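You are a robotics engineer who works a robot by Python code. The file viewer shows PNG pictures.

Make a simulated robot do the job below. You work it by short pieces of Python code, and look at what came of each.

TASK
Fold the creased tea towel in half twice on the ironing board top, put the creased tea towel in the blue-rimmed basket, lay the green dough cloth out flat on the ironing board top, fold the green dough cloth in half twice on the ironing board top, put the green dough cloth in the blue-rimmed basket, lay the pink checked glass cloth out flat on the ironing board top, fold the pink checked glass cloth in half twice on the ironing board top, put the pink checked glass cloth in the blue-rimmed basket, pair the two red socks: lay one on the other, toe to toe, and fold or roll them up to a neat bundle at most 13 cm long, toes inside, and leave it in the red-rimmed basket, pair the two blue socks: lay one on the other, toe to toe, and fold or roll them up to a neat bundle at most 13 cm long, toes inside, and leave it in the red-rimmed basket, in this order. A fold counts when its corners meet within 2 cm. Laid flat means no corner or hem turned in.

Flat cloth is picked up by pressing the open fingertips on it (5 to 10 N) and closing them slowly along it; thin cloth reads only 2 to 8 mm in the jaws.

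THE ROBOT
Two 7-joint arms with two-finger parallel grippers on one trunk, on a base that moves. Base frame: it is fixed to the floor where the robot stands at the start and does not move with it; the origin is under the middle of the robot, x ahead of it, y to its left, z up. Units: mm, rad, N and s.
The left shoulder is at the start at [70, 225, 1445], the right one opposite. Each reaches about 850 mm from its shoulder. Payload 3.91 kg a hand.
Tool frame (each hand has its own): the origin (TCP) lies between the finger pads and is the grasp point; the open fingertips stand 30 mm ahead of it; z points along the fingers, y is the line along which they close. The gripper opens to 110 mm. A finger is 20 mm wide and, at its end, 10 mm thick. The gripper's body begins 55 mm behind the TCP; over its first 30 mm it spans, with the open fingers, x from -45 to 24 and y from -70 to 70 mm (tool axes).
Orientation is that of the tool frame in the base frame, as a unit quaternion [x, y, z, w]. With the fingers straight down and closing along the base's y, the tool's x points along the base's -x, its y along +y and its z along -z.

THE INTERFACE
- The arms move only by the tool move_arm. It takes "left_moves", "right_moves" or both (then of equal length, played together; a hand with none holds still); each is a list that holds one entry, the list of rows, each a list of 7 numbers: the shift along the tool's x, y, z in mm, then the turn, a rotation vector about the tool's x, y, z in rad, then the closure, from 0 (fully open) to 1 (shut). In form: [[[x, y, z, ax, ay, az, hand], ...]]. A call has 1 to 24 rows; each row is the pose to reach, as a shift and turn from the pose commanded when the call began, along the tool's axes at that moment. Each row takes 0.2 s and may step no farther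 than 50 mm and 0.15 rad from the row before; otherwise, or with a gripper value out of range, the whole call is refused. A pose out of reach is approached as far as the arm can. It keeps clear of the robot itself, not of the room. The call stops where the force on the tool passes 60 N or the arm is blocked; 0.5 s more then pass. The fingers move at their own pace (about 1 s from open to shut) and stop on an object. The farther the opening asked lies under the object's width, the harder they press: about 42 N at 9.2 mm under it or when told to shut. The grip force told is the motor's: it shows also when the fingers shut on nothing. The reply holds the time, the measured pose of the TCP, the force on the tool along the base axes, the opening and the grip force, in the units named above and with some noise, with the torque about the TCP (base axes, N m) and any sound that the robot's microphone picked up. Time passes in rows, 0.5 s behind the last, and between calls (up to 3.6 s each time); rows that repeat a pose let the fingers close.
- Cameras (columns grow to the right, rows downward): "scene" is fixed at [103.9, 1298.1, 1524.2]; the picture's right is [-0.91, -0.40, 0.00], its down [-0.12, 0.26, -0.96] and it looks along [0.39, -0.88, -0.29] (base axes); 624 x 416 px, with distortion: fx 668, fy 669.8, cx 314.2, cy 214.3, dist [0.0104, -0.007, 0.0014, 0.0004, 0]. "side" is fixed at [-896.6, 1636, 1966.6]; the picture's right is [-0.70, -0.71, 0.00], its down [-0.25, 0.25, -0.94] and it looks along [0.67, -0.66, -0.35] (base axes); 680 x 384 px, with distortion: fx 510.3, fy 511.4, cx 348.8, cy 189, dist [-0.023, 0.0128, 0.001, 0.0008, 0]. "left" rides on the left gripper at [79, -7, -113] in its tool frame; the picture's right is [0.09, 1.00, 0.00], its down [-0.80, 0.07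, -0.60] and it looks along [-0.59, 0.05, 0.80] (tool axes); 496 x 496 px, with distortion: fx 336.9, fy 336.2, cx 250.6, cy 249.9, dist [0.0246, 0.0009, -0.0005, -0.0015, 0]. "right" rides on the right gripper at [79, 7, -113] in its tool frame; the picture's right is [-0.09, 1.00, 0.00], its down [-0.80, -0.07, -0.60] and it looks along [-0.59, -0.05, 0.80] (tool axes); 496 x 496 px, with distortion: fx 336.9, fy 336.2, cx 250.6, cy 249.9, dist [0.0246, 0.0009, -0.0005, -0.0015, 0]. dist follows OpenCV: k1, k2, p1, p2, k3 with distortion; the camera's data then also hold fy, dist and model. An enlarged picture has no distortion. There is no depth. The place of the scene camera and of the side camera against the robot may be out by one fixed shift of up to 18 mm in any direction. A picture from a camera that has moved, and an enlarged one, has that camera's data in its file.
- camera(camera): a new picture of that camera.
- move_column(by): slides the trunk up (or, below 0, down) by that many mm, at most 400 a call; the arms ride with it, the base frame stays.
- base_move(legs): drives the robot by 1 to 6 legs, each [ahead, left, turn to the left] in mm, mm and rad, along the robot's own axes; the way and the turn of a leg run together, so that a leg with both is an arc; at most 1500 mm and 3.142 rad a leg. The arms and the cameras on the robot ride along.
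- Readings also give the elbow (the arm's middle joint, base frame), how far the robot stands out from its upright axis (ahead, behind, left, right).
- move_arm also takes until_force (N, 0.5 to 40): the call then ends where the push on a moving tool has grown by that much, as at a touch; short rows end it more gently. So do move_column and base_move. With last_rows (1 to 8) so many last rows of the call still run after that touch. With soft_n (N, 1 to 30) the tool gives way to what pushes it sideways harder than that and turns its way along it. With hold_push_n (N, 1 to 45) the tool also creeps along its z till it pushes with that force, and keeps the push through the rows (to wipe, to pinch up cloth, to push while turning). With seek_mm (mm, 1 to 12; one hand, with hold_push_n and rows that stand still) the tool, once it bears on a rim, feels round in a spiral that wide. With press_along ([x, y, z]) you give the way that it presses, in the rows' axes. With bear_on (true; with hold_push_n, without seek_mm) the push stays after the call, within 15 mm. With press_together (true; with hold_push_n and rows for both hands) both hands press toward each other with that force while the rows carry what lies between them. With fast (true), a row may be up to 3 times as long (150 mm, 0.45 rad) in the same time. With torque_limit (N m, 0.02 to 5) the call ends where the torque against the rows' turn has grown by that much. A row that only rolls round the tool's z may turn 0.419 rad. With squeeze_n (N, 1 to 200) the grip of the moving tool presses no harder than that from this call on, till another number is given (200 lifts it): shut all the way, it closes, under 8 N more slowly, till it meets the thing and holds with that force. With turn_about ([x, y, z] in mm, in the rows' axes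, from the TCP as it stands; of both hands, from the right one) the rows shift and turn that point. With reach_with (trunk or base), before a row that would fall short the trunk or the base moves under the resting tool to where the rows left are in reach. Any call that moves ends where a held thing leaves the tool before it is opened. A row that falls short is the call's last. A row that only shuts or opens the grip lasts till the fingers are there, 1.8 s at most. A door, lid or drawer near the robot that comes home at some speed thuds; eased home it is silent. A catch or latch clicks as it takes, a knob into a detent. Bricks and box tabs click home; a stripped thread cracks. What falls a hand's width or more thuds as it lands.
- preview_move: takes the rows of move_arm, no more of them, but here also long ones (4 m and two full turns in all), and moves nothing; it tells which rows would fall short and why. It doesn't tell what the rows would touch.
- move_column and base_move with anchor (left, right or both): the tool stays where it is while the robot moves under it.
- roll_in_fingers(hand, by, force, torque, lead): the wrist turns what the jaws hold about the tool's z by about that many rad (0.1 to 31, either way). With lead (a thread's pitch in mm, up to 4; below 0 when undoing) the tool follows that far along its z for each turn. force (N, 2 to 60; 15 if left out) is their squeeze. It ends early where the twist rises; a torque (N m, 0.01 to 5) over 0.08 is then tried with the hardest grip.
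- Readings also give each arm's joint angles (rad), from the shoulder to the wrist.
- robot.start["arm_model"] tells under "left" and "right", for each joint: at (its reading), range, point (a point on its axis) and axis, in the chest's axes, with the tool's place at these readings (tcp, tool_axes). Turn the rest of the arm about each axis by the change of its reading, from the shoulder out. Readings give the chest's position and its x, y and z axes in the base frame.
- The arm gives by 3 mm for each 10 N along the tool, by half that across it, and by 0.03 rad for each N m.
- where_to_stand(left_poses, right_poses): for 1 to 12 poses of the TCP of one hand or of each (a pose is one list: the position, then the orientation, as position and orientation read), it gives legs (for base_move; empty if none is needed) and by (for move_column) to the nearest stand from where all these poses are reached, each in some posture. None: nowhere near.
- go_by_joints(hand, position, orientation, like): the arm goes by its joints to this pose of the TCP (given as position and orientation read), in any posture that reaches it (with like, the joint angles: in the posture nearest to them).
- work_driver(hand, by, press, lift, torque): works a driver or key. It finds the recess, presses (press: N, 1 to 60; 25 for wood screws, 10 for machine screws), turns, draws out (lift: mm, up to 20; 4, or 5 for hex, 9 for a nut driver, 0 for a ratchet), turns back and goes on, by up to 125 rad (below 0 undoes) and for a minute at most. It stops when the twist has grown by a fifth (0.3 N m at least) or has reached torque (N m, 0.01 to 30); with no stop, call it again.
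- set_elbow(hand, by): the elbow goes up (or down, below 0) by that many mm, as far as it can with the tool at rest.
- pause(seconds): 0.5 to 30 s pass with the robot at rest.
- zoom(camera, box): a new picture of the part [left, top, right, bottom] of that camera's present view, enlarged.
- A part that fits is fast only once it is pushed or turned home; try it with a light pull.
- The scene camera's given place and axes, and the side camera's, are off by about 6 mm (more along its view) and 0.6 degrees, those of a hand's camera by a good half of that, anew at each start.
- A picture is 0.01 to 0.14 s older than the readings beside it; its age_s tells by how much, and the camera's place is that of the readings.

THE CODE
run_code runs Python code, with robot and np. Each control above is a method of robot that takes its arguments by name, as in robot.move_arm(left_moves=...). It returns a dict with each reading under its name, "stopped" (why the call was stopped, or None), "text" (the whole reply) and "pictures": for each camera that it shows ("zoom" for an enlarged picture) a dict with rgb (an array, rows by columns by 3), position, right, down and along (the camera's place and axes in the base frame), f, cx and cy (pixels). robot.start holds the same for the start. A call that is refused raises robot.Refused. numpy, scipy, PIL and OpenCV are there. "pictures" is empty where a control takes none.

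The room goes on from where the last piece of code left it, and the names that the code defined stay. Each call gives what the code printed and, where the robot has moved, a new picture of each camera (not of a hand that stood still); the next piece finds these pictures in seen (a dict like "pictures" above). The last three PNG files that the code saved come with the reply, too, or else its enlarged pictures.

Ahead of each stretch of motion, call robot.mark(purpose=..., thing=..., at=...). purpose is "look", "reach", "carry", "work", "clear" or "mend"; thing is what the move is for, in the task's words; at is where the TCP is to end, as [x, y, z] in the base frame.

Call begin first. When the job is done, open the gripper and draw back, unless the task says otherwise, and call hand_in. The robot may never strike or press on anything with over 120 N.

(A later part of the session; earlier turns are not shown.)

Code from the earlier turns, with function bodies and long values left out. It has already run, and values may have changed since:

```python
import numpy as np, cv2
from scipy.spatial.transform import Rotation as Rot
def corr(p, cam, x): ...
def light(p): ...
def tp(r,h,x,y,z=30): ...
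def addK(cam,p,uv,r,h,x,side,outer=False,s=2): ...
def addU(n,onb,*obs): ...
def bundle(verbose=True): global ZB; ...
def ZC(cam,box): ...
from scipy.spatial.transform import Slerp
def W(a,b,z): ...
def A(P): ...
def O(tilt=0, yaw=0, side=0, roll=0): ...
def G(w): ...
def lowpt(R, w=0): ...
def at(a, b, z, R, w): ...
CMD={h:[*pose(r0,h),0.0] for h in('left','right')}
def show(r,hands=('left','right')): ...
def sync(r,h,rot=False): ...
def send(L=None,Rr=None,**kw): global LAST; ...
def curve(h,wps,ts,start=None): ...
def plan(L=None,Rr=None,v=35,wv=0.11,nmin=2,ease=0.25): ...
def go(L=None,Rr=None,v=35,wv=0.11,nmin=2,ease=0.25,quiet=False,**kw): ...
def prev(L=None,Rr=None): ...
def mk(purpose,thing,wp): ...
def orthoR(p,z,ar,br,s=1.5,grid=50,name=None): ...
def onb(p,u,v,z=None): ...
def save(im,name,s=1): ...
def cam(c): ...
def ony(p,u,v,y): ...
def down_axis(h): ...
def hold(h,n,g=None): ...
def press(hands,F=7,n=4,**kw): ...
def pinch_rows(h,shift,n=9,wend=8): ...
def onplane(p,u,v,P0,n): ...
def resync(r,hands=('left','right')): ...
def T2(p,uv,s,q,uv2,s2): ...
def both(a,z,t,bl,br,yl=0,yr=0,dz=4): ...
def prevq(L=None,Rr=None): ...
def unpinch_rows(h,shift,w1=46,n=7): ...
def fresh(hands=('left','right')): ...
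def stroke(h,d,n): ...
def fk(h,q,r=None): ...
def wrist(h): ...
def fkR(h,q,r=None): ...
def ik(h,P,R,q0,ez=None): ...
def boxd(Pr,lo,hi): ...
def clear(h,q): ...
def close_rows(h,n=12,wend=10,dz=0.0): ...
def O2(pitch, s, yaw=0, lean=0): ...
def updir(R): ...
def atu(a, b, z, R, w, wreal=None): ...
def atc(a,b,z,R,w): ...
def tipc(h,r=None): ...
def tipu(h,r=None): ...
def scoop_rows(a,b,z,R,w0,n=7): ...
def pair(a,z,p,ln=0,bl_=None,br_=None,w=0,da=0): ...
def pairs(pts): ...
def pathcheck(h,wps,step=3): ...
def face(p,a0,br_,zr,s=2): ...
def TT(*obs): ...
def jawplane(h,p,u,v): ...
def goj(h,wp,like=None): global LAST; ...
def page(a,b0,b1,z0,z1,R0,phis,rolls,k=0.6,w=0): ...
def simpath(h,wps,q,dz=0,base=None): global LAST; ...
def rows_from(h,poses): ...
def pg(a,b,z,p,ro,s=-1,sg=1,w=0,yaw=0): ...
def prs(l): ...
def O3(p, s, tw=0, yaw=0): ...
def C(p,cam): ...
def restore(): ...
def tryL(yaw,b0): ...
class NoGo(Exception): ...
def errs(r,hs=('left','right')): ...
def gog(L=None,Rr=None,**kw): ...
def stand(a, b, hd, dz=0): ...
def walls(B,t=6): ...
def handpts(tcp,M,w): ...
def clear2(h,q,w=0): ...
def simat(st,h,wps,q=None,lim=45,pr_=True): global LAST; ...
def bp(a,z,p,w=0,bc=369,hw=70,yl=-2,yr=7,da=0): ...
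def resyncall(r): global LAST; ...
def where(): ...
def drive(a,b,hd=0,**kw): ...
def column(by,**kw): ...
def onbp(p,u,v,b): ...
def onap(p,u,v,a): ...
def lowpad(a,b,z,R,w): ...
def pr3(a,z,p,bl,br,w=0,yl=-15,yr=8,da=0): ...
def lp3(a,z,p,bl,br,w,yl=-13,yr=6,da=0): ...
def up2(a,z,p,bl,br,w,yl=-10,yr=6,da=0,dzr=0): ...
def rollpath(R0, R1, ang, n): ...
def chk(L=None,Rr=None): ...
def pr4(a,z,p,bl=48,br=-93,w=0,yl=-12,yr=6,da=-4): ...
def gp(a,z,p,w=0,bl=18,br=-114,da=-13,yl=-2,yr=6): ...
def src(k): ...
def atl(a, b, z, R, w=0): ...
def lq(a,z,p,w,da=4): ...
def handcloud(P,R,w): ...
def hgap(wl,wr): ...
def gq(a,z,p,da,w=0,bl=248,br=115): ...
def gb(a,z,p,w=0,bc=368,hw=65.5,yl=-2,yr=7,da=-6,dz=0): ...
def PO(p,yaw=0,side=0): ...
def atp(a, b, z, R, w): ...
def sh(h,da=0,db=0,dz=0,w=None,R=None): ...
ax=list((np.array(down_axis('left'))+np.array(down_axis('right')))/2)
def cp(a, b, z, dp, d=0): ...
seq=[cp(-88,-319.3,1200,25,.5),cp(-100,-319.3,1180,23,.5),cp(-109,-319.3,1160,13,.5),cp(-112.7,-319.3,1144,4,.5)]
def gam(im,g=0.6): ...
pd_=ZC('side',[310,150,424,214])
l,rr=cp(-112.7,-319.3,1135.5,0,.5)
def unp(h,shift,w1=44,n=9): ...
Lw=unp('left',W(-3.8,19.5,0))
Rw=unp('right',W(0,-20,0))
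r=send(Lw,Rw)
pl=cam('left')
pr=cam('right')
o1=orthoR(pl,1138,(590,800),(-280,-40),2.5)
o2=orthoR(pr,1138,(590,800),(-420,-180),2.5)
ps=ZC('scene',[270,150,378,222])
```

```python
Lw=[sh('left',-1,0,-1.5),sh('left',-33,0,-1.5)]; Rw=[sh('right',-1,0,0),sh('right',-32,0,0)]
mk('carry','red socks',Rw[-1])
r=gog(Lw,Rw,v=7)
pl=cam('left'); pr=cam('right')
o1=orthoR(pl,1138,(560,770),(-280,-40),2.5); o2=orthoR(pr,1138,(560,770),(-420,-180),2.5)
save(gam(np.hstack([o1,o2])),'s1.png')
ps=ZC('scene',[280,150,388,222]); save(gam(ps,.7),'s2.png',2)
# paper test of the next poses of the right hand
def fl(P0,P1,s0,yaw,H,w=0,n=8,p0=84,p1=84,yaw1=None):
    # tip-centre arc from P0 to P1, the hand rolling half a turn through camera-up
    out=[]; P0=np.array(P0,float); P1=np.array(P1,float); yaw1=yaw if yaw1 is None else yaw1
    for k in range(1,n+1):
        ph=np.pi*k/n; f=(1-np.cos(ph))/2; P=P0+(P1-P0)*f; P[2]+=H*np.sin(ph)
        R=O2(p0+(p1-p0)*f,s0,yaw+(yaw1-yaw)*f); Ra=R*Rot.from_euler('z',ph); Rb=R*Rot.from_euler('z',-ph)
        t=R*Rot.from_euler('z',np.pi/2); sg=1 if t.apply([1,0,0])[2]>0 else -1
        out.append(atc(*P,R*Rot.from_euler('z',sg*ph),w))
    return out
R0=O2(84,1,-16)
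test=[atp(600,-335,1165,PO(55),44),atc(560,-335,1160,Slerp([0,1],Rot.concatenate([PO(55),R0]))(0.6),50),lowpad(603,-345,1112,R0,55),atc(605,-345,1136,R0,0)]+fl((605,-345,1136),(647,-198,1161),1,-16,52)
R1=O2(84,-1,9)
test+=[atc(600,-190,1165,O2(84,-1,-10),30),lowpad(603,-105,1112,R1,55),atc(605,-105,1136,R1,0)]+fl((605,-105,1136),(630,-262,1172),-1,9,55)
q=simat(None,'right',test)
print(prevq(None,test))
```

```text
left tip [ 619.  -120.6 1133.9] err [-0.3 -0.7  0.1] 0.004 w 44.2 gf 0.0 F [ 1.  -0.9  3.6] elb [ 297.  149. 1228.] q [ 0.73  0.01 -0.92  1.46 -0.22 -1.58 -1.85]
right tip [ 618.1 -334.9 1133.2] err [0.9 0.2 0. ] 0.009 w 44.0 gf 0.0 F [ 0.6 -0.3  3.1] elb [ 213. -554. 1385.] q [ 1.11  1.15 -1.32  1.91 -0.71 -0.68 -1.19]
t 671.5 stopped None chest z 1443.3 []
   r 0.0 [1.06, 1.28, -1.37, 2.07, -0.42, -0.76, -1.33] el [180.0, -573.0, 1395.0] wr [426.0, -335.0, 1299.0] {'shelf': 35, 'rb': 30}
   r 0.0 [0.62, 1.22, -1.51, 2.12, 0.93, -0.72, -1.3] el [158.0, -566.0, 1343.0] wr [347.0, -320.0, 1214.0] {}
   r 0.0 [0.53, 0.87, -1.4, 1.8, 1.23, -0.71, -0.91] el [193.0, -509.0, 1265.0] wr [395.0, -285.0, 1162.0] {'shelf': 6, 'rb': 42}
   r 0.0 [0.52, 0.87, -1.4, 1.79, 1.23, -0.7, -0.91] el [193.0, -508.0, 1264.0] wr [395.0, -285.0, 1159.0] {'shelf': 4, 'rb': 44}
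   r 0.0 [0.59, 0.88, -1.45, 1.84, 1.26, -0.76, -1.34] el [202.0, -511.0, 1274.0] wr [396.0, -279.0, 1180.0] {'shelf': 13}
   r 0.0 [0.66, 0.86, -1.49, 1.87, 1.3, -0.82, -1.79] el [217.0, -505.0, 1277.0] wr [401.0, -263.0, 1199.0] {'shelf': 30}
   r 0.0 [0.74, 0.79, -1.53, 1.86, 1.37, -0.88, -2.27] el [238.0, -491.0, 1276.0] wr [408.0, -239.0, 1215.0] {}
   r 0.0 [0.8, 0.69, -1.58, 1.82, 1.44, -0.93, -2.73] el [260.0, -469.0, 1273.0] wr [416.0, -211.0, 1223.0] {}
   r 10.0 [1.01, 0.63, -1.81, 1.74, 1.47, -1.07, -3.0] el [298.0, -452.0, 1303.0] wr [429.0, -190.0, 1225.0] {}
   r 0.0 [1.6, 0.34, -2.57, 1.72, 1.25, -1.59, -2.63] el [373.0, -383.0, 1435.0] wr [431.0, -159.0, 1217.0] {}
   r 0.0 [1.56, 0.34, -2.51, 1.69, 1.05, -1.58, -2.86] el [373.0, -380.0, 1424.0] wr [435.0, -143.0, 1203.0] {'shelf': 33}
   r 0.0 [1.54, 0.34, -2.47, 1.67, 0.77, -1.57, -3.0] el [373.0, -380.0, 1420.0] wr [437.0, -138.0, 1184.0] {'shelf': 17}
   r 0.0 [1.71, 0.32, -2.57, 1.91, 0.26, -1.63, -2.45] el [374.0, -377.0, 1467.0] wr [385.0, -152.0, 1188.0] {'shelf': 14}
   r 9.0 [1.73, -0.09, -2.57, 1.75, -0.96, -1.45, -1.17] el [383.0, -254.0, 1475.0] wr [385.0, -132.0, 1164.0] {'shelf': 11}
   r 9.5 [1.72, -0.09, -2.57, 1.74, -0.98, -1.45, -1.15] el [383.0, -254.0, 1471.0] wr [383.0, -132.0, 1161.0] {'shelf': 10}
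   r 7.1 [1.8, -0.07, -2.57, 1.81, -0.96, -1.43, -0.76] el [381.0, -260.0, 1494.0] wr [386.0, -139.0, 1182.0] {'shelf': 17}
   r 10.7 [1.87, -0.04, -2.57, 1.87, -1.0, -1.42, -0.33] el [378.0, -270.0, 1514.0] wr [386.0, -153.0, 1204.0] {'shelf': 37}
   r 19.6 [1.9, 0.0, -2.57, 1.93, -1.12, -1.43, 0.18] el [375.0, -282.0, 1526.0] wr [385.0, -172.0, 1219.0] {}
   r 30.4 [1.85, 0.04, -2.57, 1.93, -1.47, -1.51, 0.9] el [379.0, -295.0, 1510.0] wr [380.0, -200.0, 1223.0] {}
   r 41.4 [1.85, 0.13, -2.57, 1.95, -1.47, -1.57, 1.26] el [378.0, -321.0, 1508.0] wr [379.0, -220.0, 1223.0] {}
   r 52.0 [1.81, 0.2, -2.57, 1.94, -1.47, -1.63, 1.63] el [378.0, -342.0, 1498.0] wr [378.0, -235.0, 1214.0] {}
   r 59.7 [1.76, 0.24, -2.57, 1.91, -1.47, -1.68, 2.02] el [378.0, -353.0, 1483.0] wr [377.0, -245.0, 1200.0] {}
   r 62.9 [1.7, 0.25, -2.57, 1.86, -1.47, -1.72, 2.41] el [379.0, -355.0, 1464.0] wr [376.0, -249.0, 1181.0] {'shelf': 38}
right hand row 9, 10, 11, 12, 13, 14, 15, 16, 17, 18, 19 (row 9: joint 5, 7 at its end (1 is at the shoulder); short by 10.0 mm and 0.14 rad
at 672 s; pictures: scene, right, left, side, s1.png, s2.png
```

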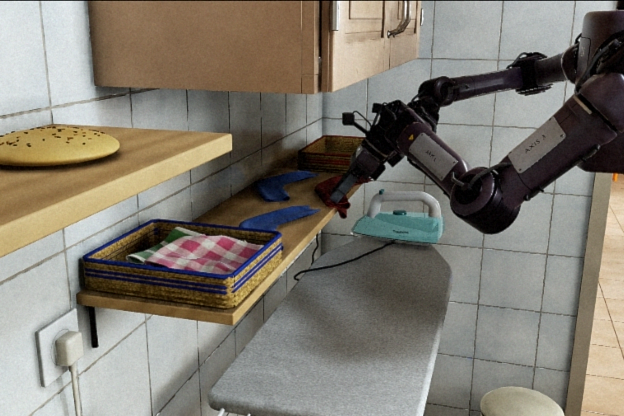

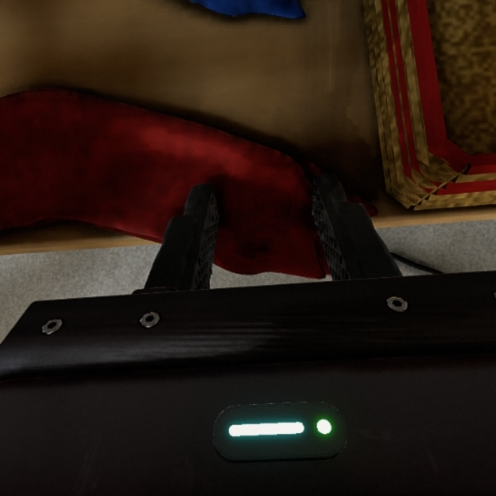

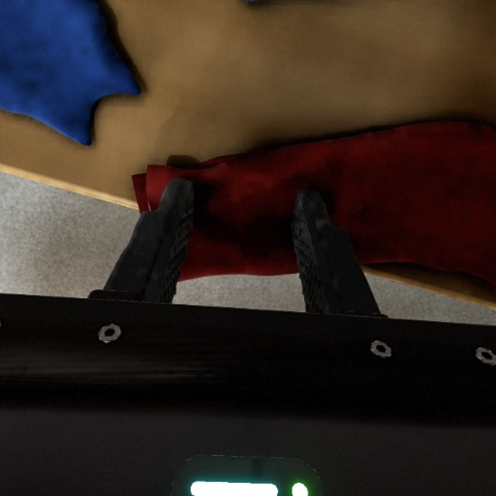

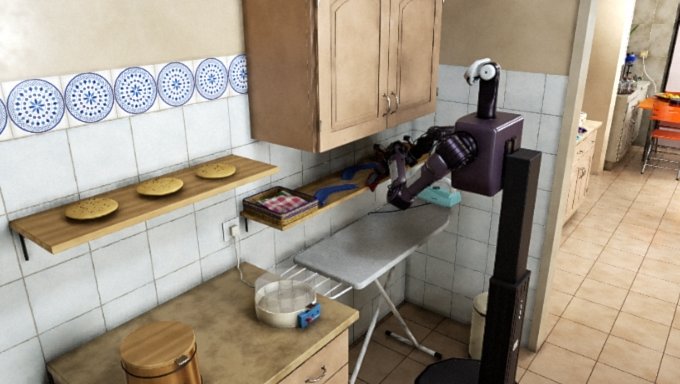

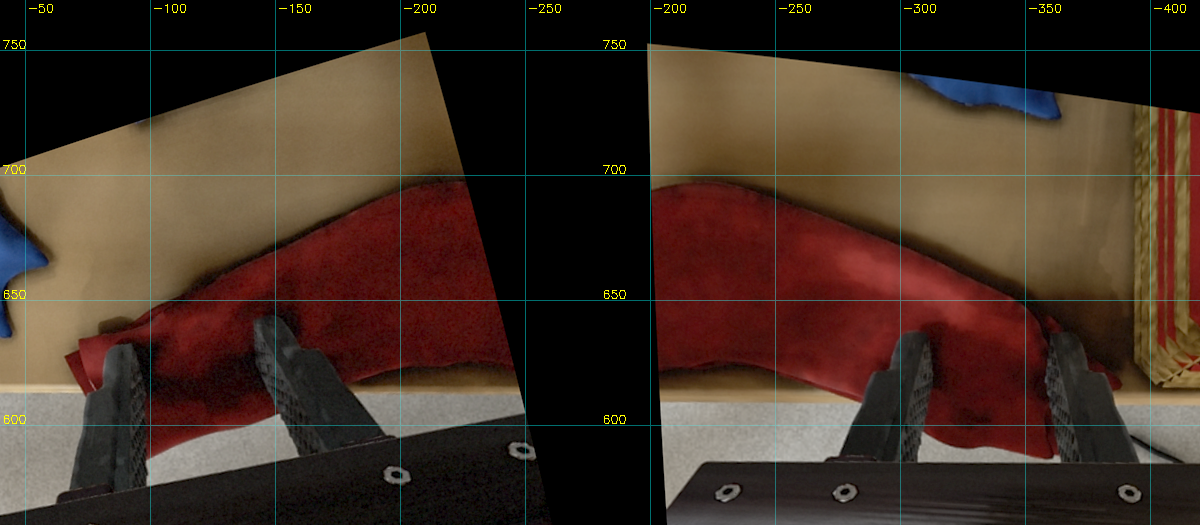

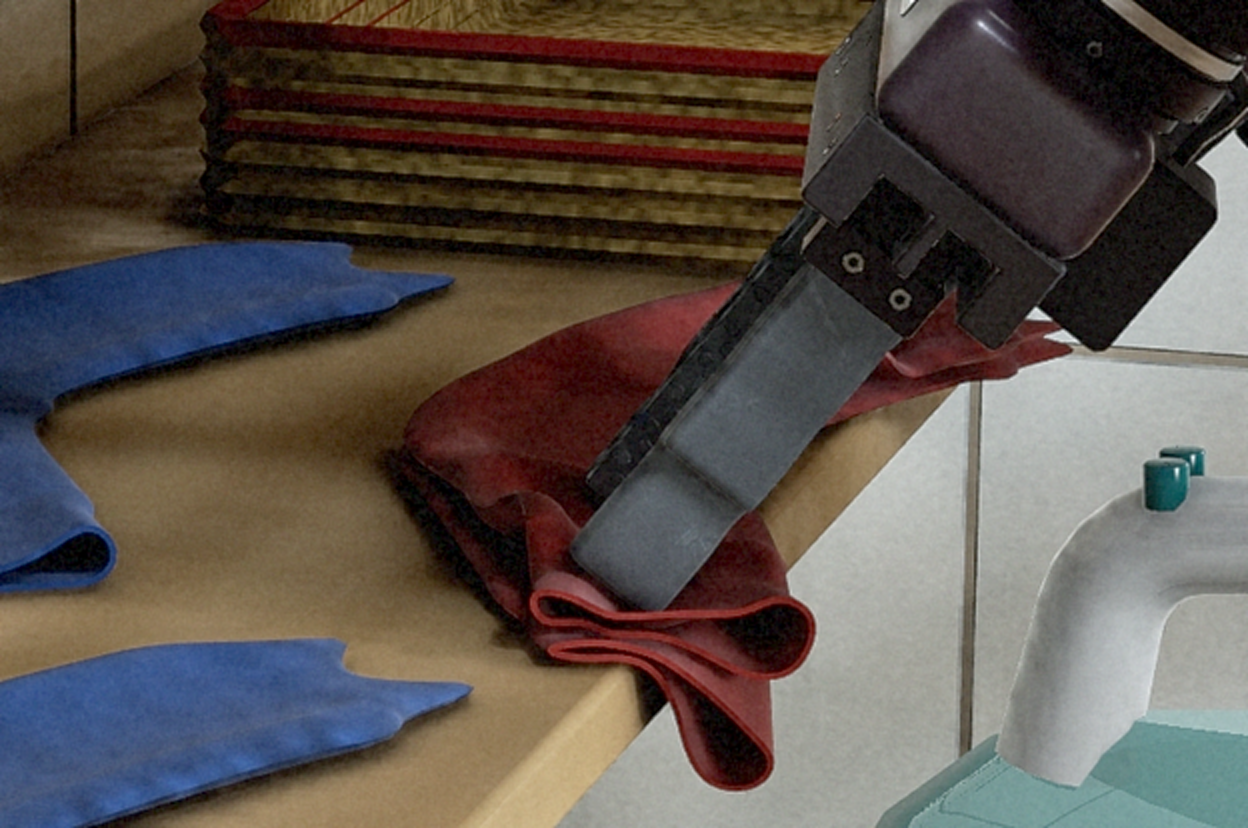

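```python
def RO_(p,yaw,roll):
    # fingers ahead at pitch p; roll 0 camera up, +90 camera right, 180 below, 270 left
    R=PO(p,yaw); t=(R*Rot.from_euler('z',90,degrees=True)).apply([1,0,0]); sg=1 if A(t)[1]<0 else -1
    return R*Rot.from_euler('z',sg*roll,degrees=True)
print([(A(RO_(84,0,x).apply([1,0,0])).round(2)) for x in(0,90,180,270)])
def fl(P0,P1,r0,r1,yaw,H,w=0,n=8,p0=84,p1=84,yaw1=None):
    out=[]; P0=np.array(P0,float); P1=np.array(P1,float); yaw1=yaw if yaw1 is None else yaw1
    for k in range(1,n+1):
        ph=np.pi*k/n; f=(1-np.cos(ph))/2; P=P0+(P1-P0)*f; P[2]+=H*np.sin(ph)
        out.append(atc(*P,RO_(p0+(p1-p0)*f,yaw+(yaw1-yaw)*f,r0+(r1-r0)*k/n),w))
    return out
test=[atp(603,-335,1160,PO(52),44),atc(560,-337,1165,RO_(70,-5,45),50),atc(555,-339,1155,RO_(80,-12,100),55),atc(555,-340,1150,RO_(84,-16,160),55),atc(565,-342,1145,RO_(84,-16,220),55),lowpad(585,-345,1112,RO_(84,-16,270),55),atc(605,-345,1136,RO_(84,-16,270),0)]+fl((605,-345,1136),(647,-198,1161),270,90,-16,52)
test2=[atc(600,-190,1165,RO_(84,-10,90),30),lowpad(603,-105,1105,RO_(84,9,90),55),atc(605,-105,1136,RO_(84,9,90),0)]+fl((605,-105,1136),(630,-262,1172),90,270,9,55)
q=simat(None,'right',test+test2)
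print(prevq(None,test))
for dz in(-150,-280):
    print(dz); t3=[atp(603,-335,1160,PO(52),44),atc(560,-337,1165,RO_(70,-5,45),50),atc(605,-345,1136,RO_(84,-16,90),0)]+fl((605,-345,1136),(647,-198,1161),90,-90,-16,52,n=4)
    simat(stand(18,-68,0,dz),'right',t3,q=[0.6,0.3,-0.3,1.9,0,-1.2,-1.6])
```

```text
[array([0.1 , 0.  , 0.99]), array([ 0., -1.,  0.]), array([-0.1 , -0.  , -0.99]), array([-0.,  1., -0.])]
   r 0.0 [1.08, 1.24, -1.34, 2.04, -0.55, -0.74, -1.27] el [189.0, -570.0, 1393.0] wr [436.0, -335.0, 1303.0] {'shelf': 29, 'rb': 30}
   r 0.0 [0.74, 1.28, -1.53, 2.18, 0.71, -0.85, -1.3] el [156.0, -574.0, 1366.0] wr [354.0, -319.0, 1240.0] {}
   r 0.0 [0.52, 1.03, -1.48, 2.04, 1.27, -0.74, -0.78] el [172.0, -539.0, 1296.0] wr [343.0, -294.0, 1193.0] {}
   r 0.0 [0.41, 0.91, -1.38, 1.96, 1.39, -0.65, 0.14] el [168.0, -517.0, 1261.0] wr [345.0, -280.0, 1173.0] {}
   r 0.0 [0.33, 0.88, -1.25, 1.93, 1.3, -0.62, 1.2] el [157.0, -511.0, 1251.0] wr [355.0, -282.0, 1168.0] {'shelf': 44}
   r 0.0 [0.26, 0.83, -1.1, 1.86, 1.17, -0.58, 2.1] el [150.0, -501.0, 1237.0] wr [377.0, -286.0, 1162.0] {'shelf': 23}
   r 0.0 [0.29, 0.8, -1.09, 1.81, 1.12, -0.59, 2.13] el [158.0, -495.0, 1234.0] wr [395.0, -285.0, 1159.0] {'shelf': 4, 'rb': 44}
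   r 0.0 [0.36, 0.83, -1.14, 1.86, 1.15, -0.65, 1.71] el [169.0, -500.0, 1243.0] wr [396.0, -279.0, 1180.0] {'shelf': 13}
   r 0.0 [0.44, 0.81, -1.2, 1.88, 1.2, -0.71, 1.26] el [185.0, -496.0, 1246.0] wr [401.0, -263.0, 1199.0] {'shelf': 30}
   r 0.0 [0.52, 0.75, -1.26, 1.88, 1.27, -0.77, 0.79] el [207.0, -482.0, 1244.0] wr [408.0, -239.0, 1215.0] {}
   r 0.0 [0.6, 0.66, -1.32, 1.84, 1.34, -0.81, 0.33] el [230.0, -461.0, 1240.0] wr [416.0, -211.0, 1224.0] {}
   r 0.0 [0.67, 0.57, -1.39, 1.77, 1.4, -0.85, -0.1] el [251.0, -437.0, 1238.0] wr [424.0, -183.0, 1224.0] {}
   r 0.0 [0.72, 0.49, -1.46, 1.68, 1.44, -0.88, -0.49] el [268.0, -416.0, 1239.0] wr [431.0, -159.0, 1217.0] {}
   r 0.0 [0.76, 0.44, -1.53, 1.6, 1.46, -0.9, -0.83] el [280.0, -401.0, 1241.0] wr [435.0, -143.0, 1203.0] {'shelf': 33}
   r 0.0 [0.79, 0.41, -1.61, 1.53, 1.46, -0.92, -1.15] el [286.0, -394.0, 1244.0] wr [437.0, -138.0, 1184.0] {'shelf': 17}
   r 0.0 [0.65, 0.51, -1.54, 1.75, 1.47, -0.77, -1.26] el [250.0, -421.0, 1227.0] wr [385.0, -152.0, 1188.0] {'shelf': 14}
   r 0.0 [0.68, 0.54, -1.6, 1.7, 1.06, -0.61, -0.95] el [253.0, -428.0, 1233.0] wr [390.0, -139.0, 1155.0] {'shelf': 12}
   r 0.0 [0.68, 0.54, -1.6, 1.71, 1.06, -0.62, -0.95] el [253.0, -429.0, 1234.0] wr [389.0, -139.0, 1159.0] {'shelf': 5}
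   r 0.0 [0.63, 0.57, -1.49, 1.79, 1.01, -0.62, -0.62] el [242.0, -438.0, 1232.0] wr [390.0, -145.0, 1181.0] {'shelf': 15}
   r 0.0 [0.58, 0.63, -1.38, 1.87, 0.94, -0.62, -0.25] el [228.0, -453.0, 1233.0] wr [393.0, -162.0, 1203.0] {'shelf': 34}
   r 0.0 [0.53, 0.71, -1.26, 1.95, 0.84, -0.62, 0.16] el [212.0, -473.0, 1238.0] wr [397.0, -188.0, 1221.0] {}
   r 0.0 [0.46, 0.79, -1.14, 1.99, 0.73, -0.6, 0.61] el [193.0, -492.0, 1246.0] wr [401.0, -218.0, 1232.0] {}
   r 0.0 [0.39, 0.86, -1.02, 2.01, 0.63, -0.56, 1.07] el [174.0, -508.0, 1254.0] wr [406.0, -248.0, 1235.0] {}
   r 0.0 [0.31, 0.9, -0.91, 2.0, 0.55, -0.5, 1.51] el [158.0, -517.0, 1257.0] wr [410.0, -273.0, 1229.0] {}
   r 0.0 [0.23, 0.9, -0.83, 1.96, 0.51, -0.43, 1.91] el [145.0, -516.0, 1252.0] wr [413.0, -290.0, 1215.0] {}
   r 0.0 [0.16, 0.84, -0.75, 1.92, 0.48, -0.36, 2.27] el [133.0, -507.0, 1238.0] wr [414.0, -296.0, 1195.0] {'shelf': 29}
ok
-150
   r 0.0 [0.45, -0.23, 0.35, 2.14, -0.56, -1.64, -3.0] el [232.0, -231.0, 1037.0] wr [436.0, -335.0, 1303.0] {'shelf': 29, 'rb': 30}
   r 0.0 [-0.02, -0.19, 0.1, 2.43, 0.11, -1.16, -2.65] el [101.0, -237.0, 998.0] wr [354.0, -319.0, 1240.0] {}
   r 0.0 [-0.08, -0.4, 0.06, 2.21, 0.24, -0.54, -2.08] el [84.0, -175.0, 1016.0] wr [395.0, -285.0, 1159.0] {'shelf': 4, 'rb': 44}
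   r 0.0 [0.02, -0.23, -0.14, 2.22, 0.56, -0.64, -2.91] el [113.0, -221.0, 1002.0] wr [401.0, -263.0, 1199.0] {'shelf': 30}
   r 7.7 [1.03, 0.77, -1.45, 2.06, 1.47, -1.22, -3.0] el [285.0, -486.0, 1178.0] wr [418.0, -218.0, 1223.0] {}
   r 0.0 [1.71, 0.63, -2.17, 1.99, 1.14, -1.58, -2.97] el [339.0, -454.0, 1317.0] wr [431.0, -159.0, 1217.0] {}
   r 0.0 [1.64, 0.66, -2.0, 1.98, 0.24, -1.57, -3.0] el [335.0, -462.0, 1301.0] wr [437.0, -138.0, 1184.0] {'shelf': 17}
-280
   r 0.0 [0.87, -0.23, 0.36, 2.04, -0.55, -1.97, -3.0] el [323.0, -228.0, 988.0] wr [436.0, -335.0, 1303.0] {'shelf': 29, 'rb': 30}
   r 0.0 [0.48, -0.13, 0.23, 2.4, -0.37, -1.64, -2.21] el [242.0, -256.0, 908.0] wr [354.0, -319.0, 1240.0] {}
   r 0.0 [0.31, -0.39, -0.07, 2.29, 0.78, -0.85, -2.55] el [191.0, -175.0, 906.0] wr [395.0, -285.0, 1159.0] {'shelf': 4, 'rb': 44}
   r 1.9 [0.7, 0.44, -0.63, 2.18, 1.47, -1.21, -3.0] el [278.0, -408.0, 962.0] wr [401.0, -265.0, 1198.0] {'shelf': 30}
   r 0.0 [1.3, 0.83, -1.29, 2.13, 1.02, -1.56, -2.76] el [298.0, -499.0, 1110.0] wr [416.0, -211.0, 1223.0] {}
   r 0.0 [1.33, 0.74, -1.25, 2.07, 0.43, -1.6, -3.0] el [316.0, -479.0, 1112.0] wr [431.0, -159.0, 1217.0] {}
   r 0.0 [1.24, 0.65, -1.06, 2.02, -0.52, -1.61, -3.0] el [326.0, -459.0, 1090.0] wr [437.0, -138.0, 1184.0] {'shelf': 17}
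at 672 s; pictures: scene, side
```

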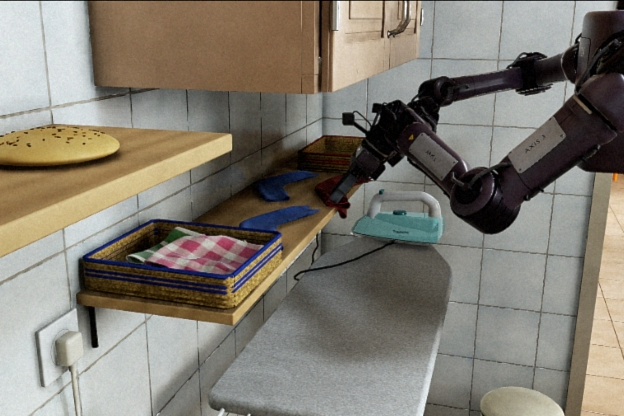

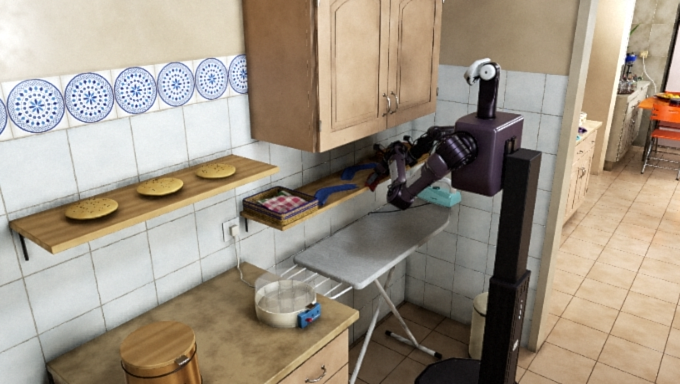

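```python
Lw=[sh('left',8,0,0)]
mk('carry','red socks',Lw[-1])
r=gog(Lw,None,v=5,quiet=True)
Lw=[atp(625,-120,1160,PO(45,10),44),atp(622,-85,1195,PO(56,0),44),atp(630,-20,1212,PO(60,-18),44),atp(640,25,1215,PO(60,-30),44),atp(640,25,1215,PO(60,-30),44),atp(640,25,1215,PO(60,-30),44)]
Rw=[atp(612,-335,1158,PO(50),44),atc(572,-337,1172,RO_(68,-5,35),50),atc(555,-339,1158,RO_(80,-12,100),55),atc(552,-340,1150,RO_(84,-16,160),55),atc(556,-342,1145,RO_(84,-16,220),55),lowpad(574,-340,1112,RO_(84,-16,270),55)]
l,r_=plan(Lw,Rw,wv=0.13); print(len(l),[hgap(x,y) for x,y in zip(l,r_)][::3])
simat(None,'left',Lw[:4]); print(prevq(Lw,Rw))
mk('reach','toes of the red socks',Rw[-1])
r=gog(Lw,Rw,wv=0.13)
pl=cam('left'); pr=cam('right')
save(gam(np.hstack([pl['rgb'],pr['rgb']])),'s1.png',1.5)
ps=ZC('scene',[280,150,388,222]); save(gam(ps,.7),'s2.png',2)
pd_=ZC('side',[320,150,434,214]); save(gam(pd_,.7),'s3.png',2)
```

```text
45 [58, 62, 81, 104, 143, 190, 229, 240, 247, 253, 265, 264, 268, 243, 228]
   l 0.0 [0.81, 0.07, -1.02, 1.5, -0.19, -1.56, -1.8] el [312.0, 163.0, 1244.0] wr [479.0, -146.0, 1323.0] {'shelf': 28}
   l 0.0 [0.85, 0.34, -1.13, 1.78, -0.19, -1.41, -1.79] el [310.0, 242.0, 1261.0] wr [445.0, -85.0, 1326.0] {'cup': 43}
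   l 0.0 [0.76, 0.66, -0.91, 1.95, -0.5, -0.95, -1.77] el [266.0, 331.0, 1274.0] wr [454.0, 37.0, 1331.0] {'cup': 31}
   l 0.0 [0.75, 0.84, -0.81, 1.91, -0.63, -0.55, -1.8] el [242.0, 372.0, 1300.0] wr [479.0, 118.0, 1334.0] {'cup': 28}
ok
left tip [ 639.7   25.2 1214.2] err [-0.3  0.2 -0.9] 0.003 w 44.2 gf 0.0 F [1.  0.1 2.2] elb [ 232.  356. 1267.] q [ 0.62  0.75 -0.63  1.92 -0.7  -0.61 -1.9 ]
right tip [ 576.7 -341.  1136.3] err [-0.1 -0.2 -3. ] 0.003 w 55.2 gf 0.0 F [-1.5  0.2 -1.8] elb [ 103. -477. 1209.] q [ 0.02  0.72 -0.83  1.92  1.07 -0.46  1.97]
t 683.9 stopped None chest z 1443.1 []
at 684 s; pictures: scene, right, left, side, s1.png, s2.png, s3.png
```

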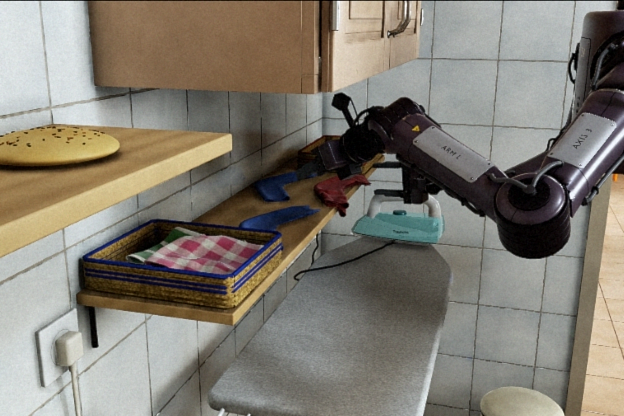

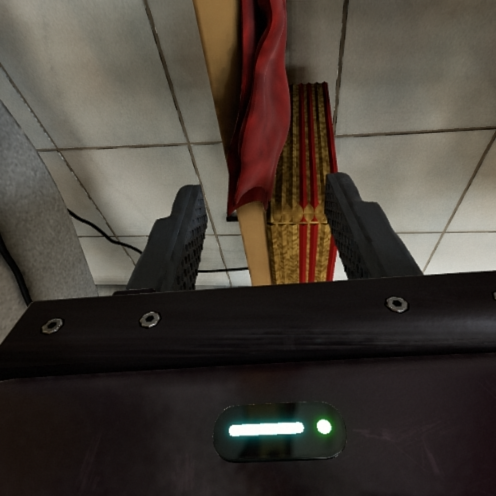

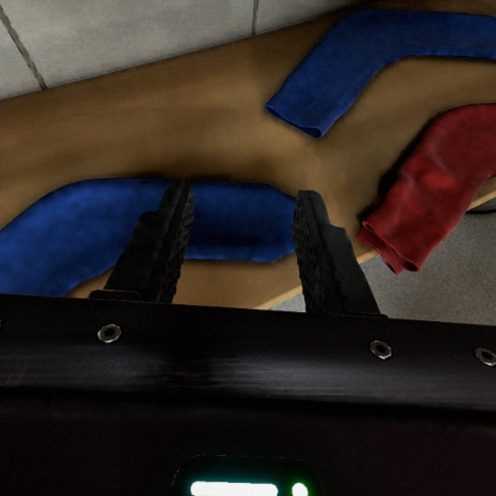

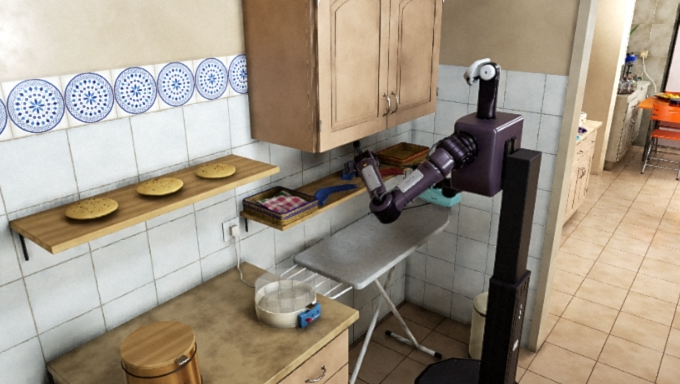

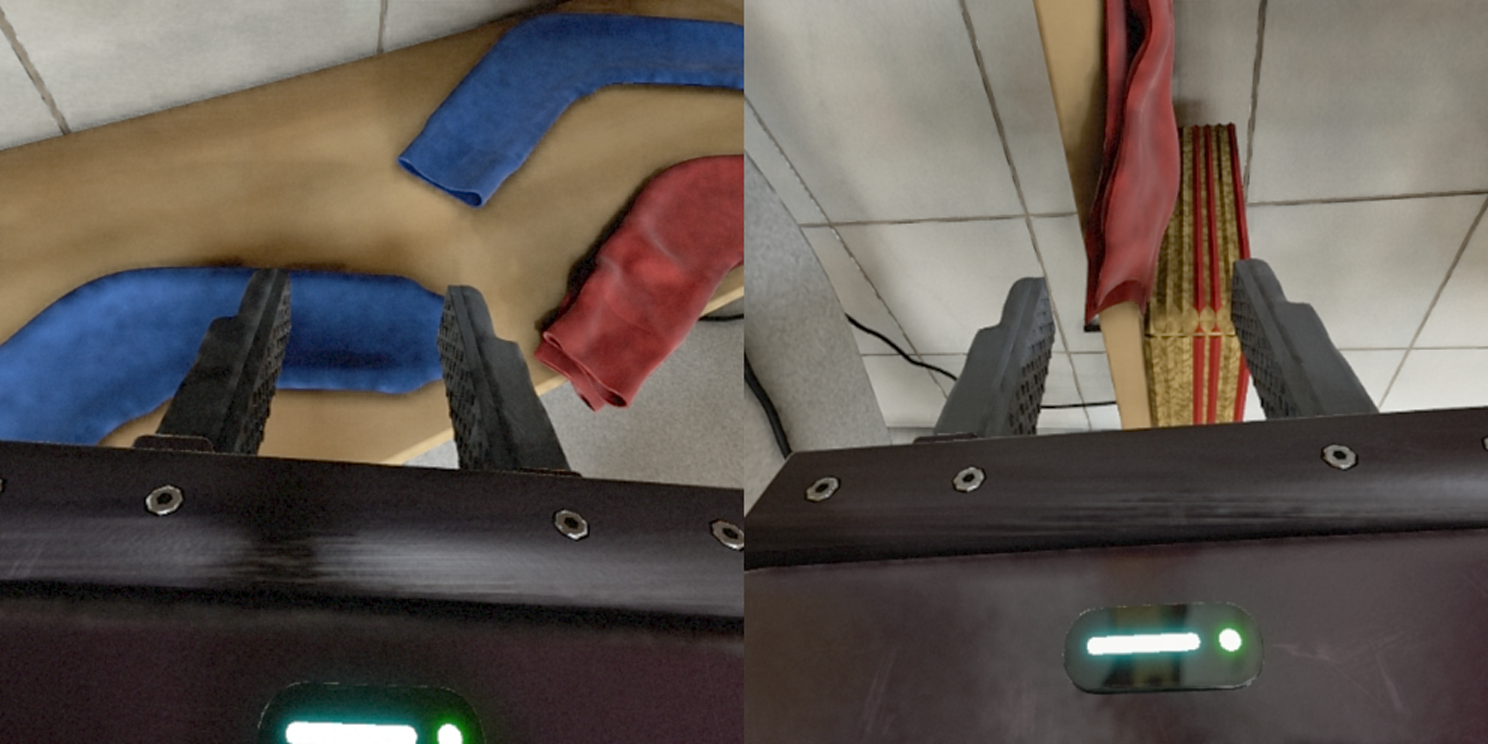

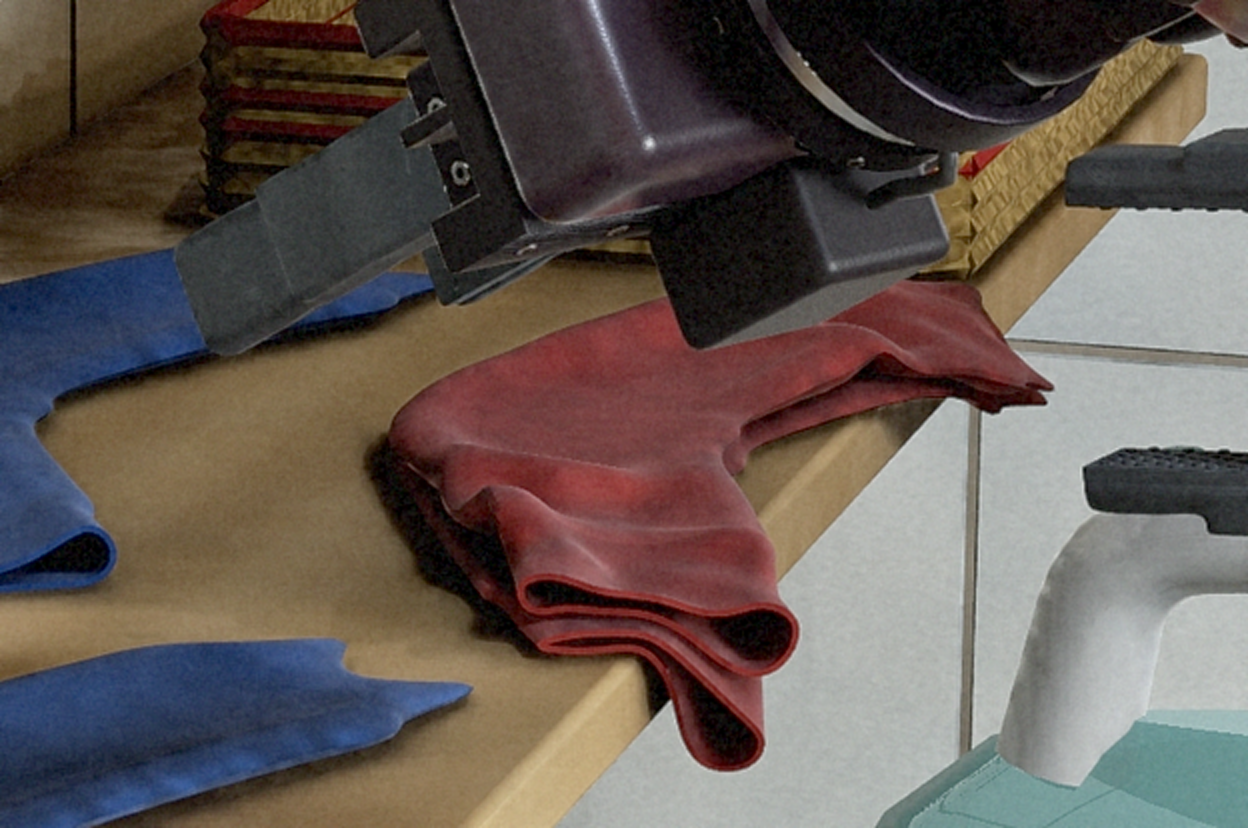

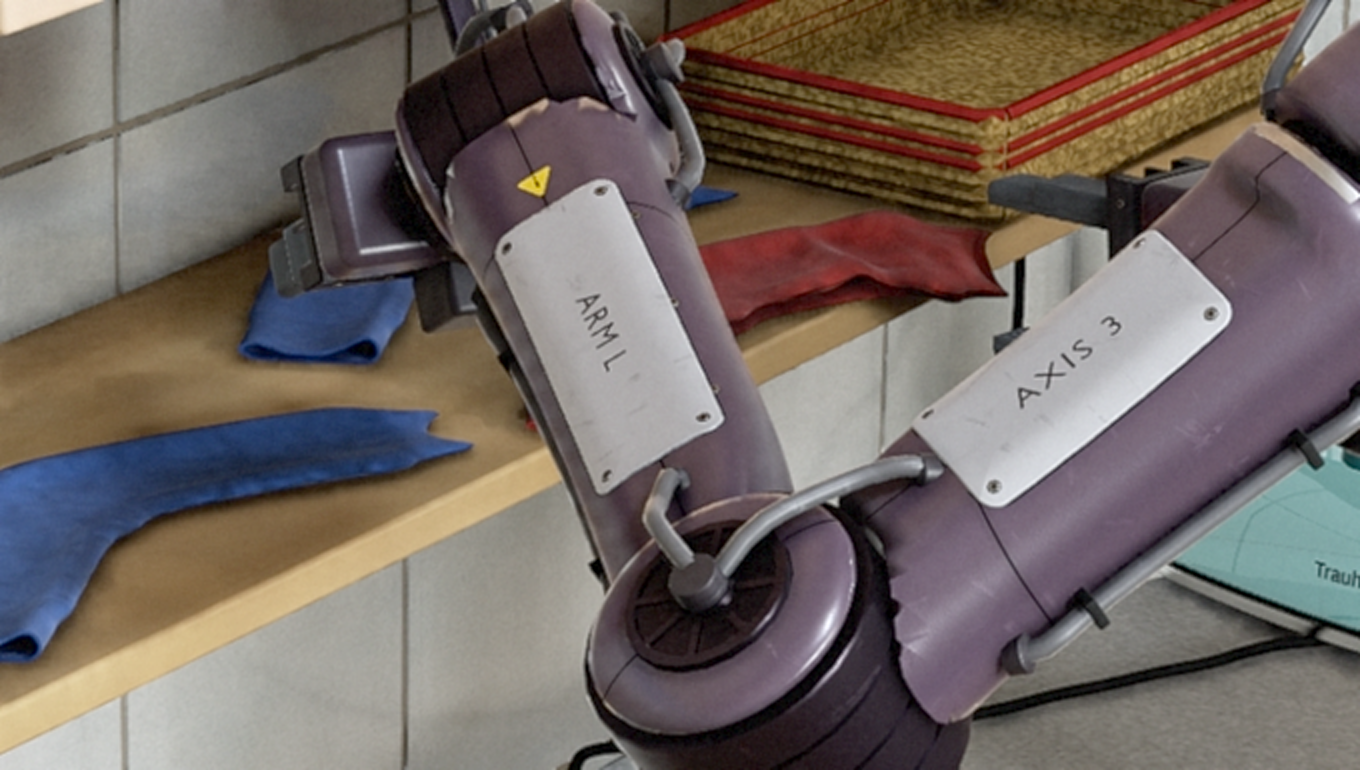

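```python
print('toe pt upper',TT((ps,1054/2,388/2),(pd_,1007/2,294/2),(pr,(1100-744)/1.5,315/1.5)))
print('toe pt lower',TT((ps,1046/2,404/2),(pr,(1086-744)/1.5,330/1.5)))
print('shoulder',TT((ps,992/2,411/2),(pd_,950/2,300/2)))
print('outer ear',TT((ps,975/2,287/2),(pd_,990/2,232/2)))
print('cuff up',TT((ps,797/2,635/2),(pl,628/1.5,402/1.5)),'cuff low',TT((ps,745/2,768/2),(pl,598/1.5,411/1.5)))
print('edge',onb(ps,640/2,660/2,1132),onb(ps,1000/2,300/2,1132),onb(pl,400/1.5,460/1.5,1132))
o=orthoR(pl,1140,(560,770),(-260,-20),3); save(gam(o),'s1.png')
pz=ZC('right',[180,100,340,260]); save(gam(pz),'s2.png',2)
```

```text
toe pt upper (array([ 587.2, -359.6, 1119. ]), [1.4, 2.5, 2.3])
toe pt lower (array([ 592.6, -372.6, 1112.3]), [0.9, 0.9])
shoulder (array([ 597.2, -333.3, 1119.1]), [0.3, 0.3])
outer ear (array([ 612.4, -389. , 1132.4]), [0.7, 0.7])
cuff up (array([ 588.5, -102.1, 1130.7]), [0.6, 0.6]) cuff low (array([ 595.5, -102.1, 1104.1]), [1.9, 1.9])
edge [ 611.   -72.5 1132. ] [ 605.6 -382.5 1132. ] [ 613.3   14.9 1132. ]
at 684 s; pictures: s1.png, s2.png
```

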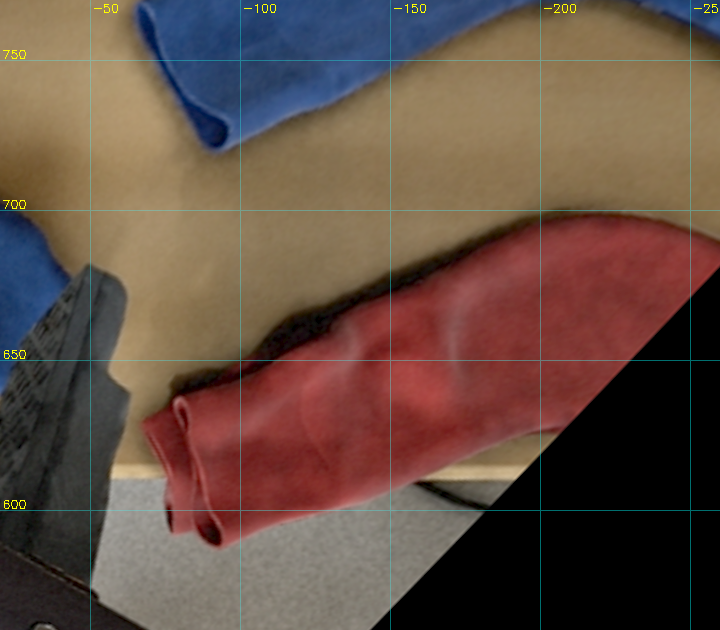

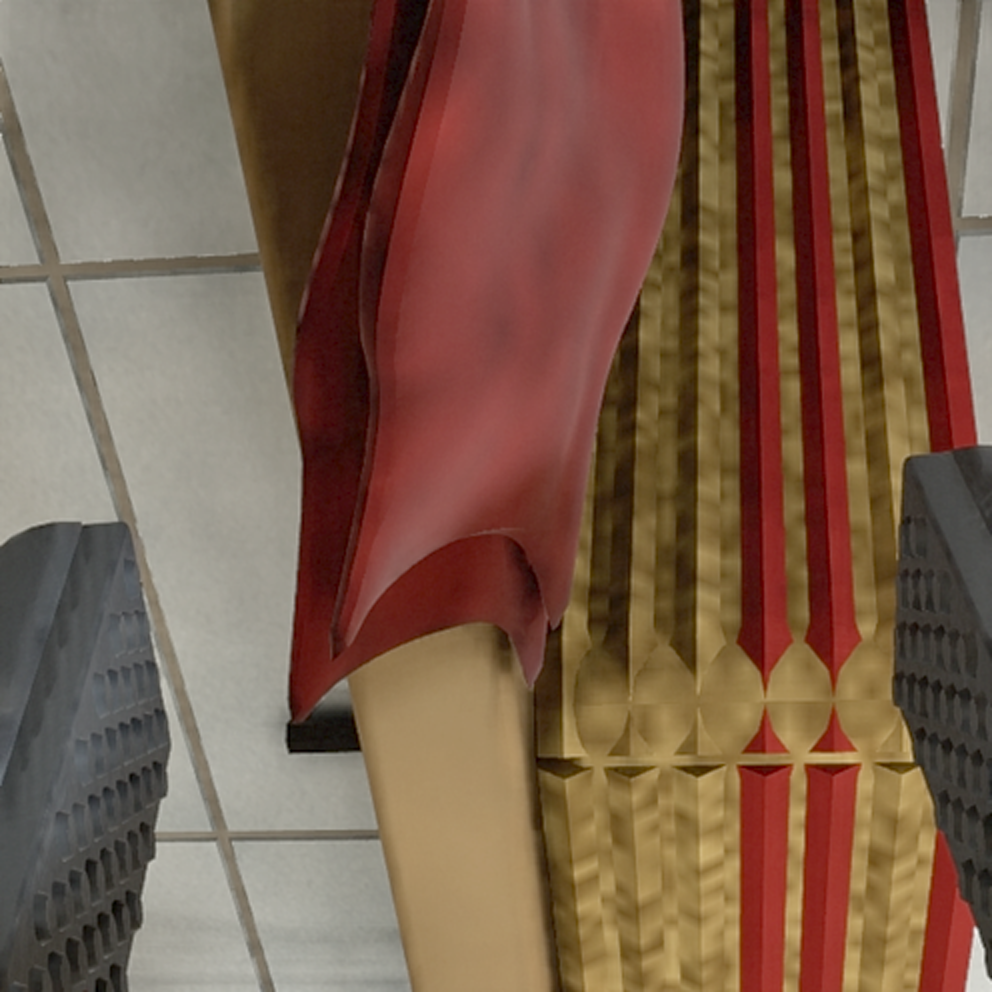

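```python
fresh()
R0=RO_(84,-16,270)
Rw=[lowpad(588,-345,1104,R0,55),lowpad(604.5,-349,1104,R0,55),lowpad(605,-349,1120,R0,46),lowpad(605,-349,1134,R0,32)]
mk('reach','toes of the red socks',Rw[-1])
r=gog(None,Rw,v=9)
def scl(a,b,z,R,w0=32,n=5):
    ws=list(np.linspace(w0,8,n+1)[1:]); out=[]
    for w,wl_ in zip(ws+[0,0,0],[w0]+ws+[4,4]):
        P=lowpad(a,b,z,R,wl_)[0]; out.append((P,R,G(w)))
    return out
r=send(None,scl(605,-349,1134,R0)); show(r,['right'])
pz=ZC('right',[150,60,390,300]); save(gam(pz),'s1.png',2)
ps=ZC('scene',[300,150,390,210]); save(gam(ps,.7),'s2.png',2)
pd_=ZC('side',[360,150,434,192]); save(gam(pd_,.7),'s3.png',2)
```

```text
right tip [ 607.1 -349.5 1150.4] err [ 0.5 -0.   0.5] 0.003 w 32.3 gf 0.0 F [-0.8 -0.5 -1.7] elb [ 122. -477. 1212.] q [ 0.09  0.72 -0.8   1.87  0.99 -0.51  2.01]
t 685.8 stopped None chest z 1443.5 []
right tip [ 605.1 -349.  1136.1] err [-0.1  0.2  0.1] 0.004 w 3.3 gf 41.9 F [-1.2 -0.3  0.1] elb [ 119. -473. 1208.] q [ 0.08  0.71 -0.81  1.84  1.   -0.48  2.03]
t 687.7 stopped None chest z 1443.6 []
at 688 s; pictures: scene, right, side, s1.png, s2.png, s3.png
```

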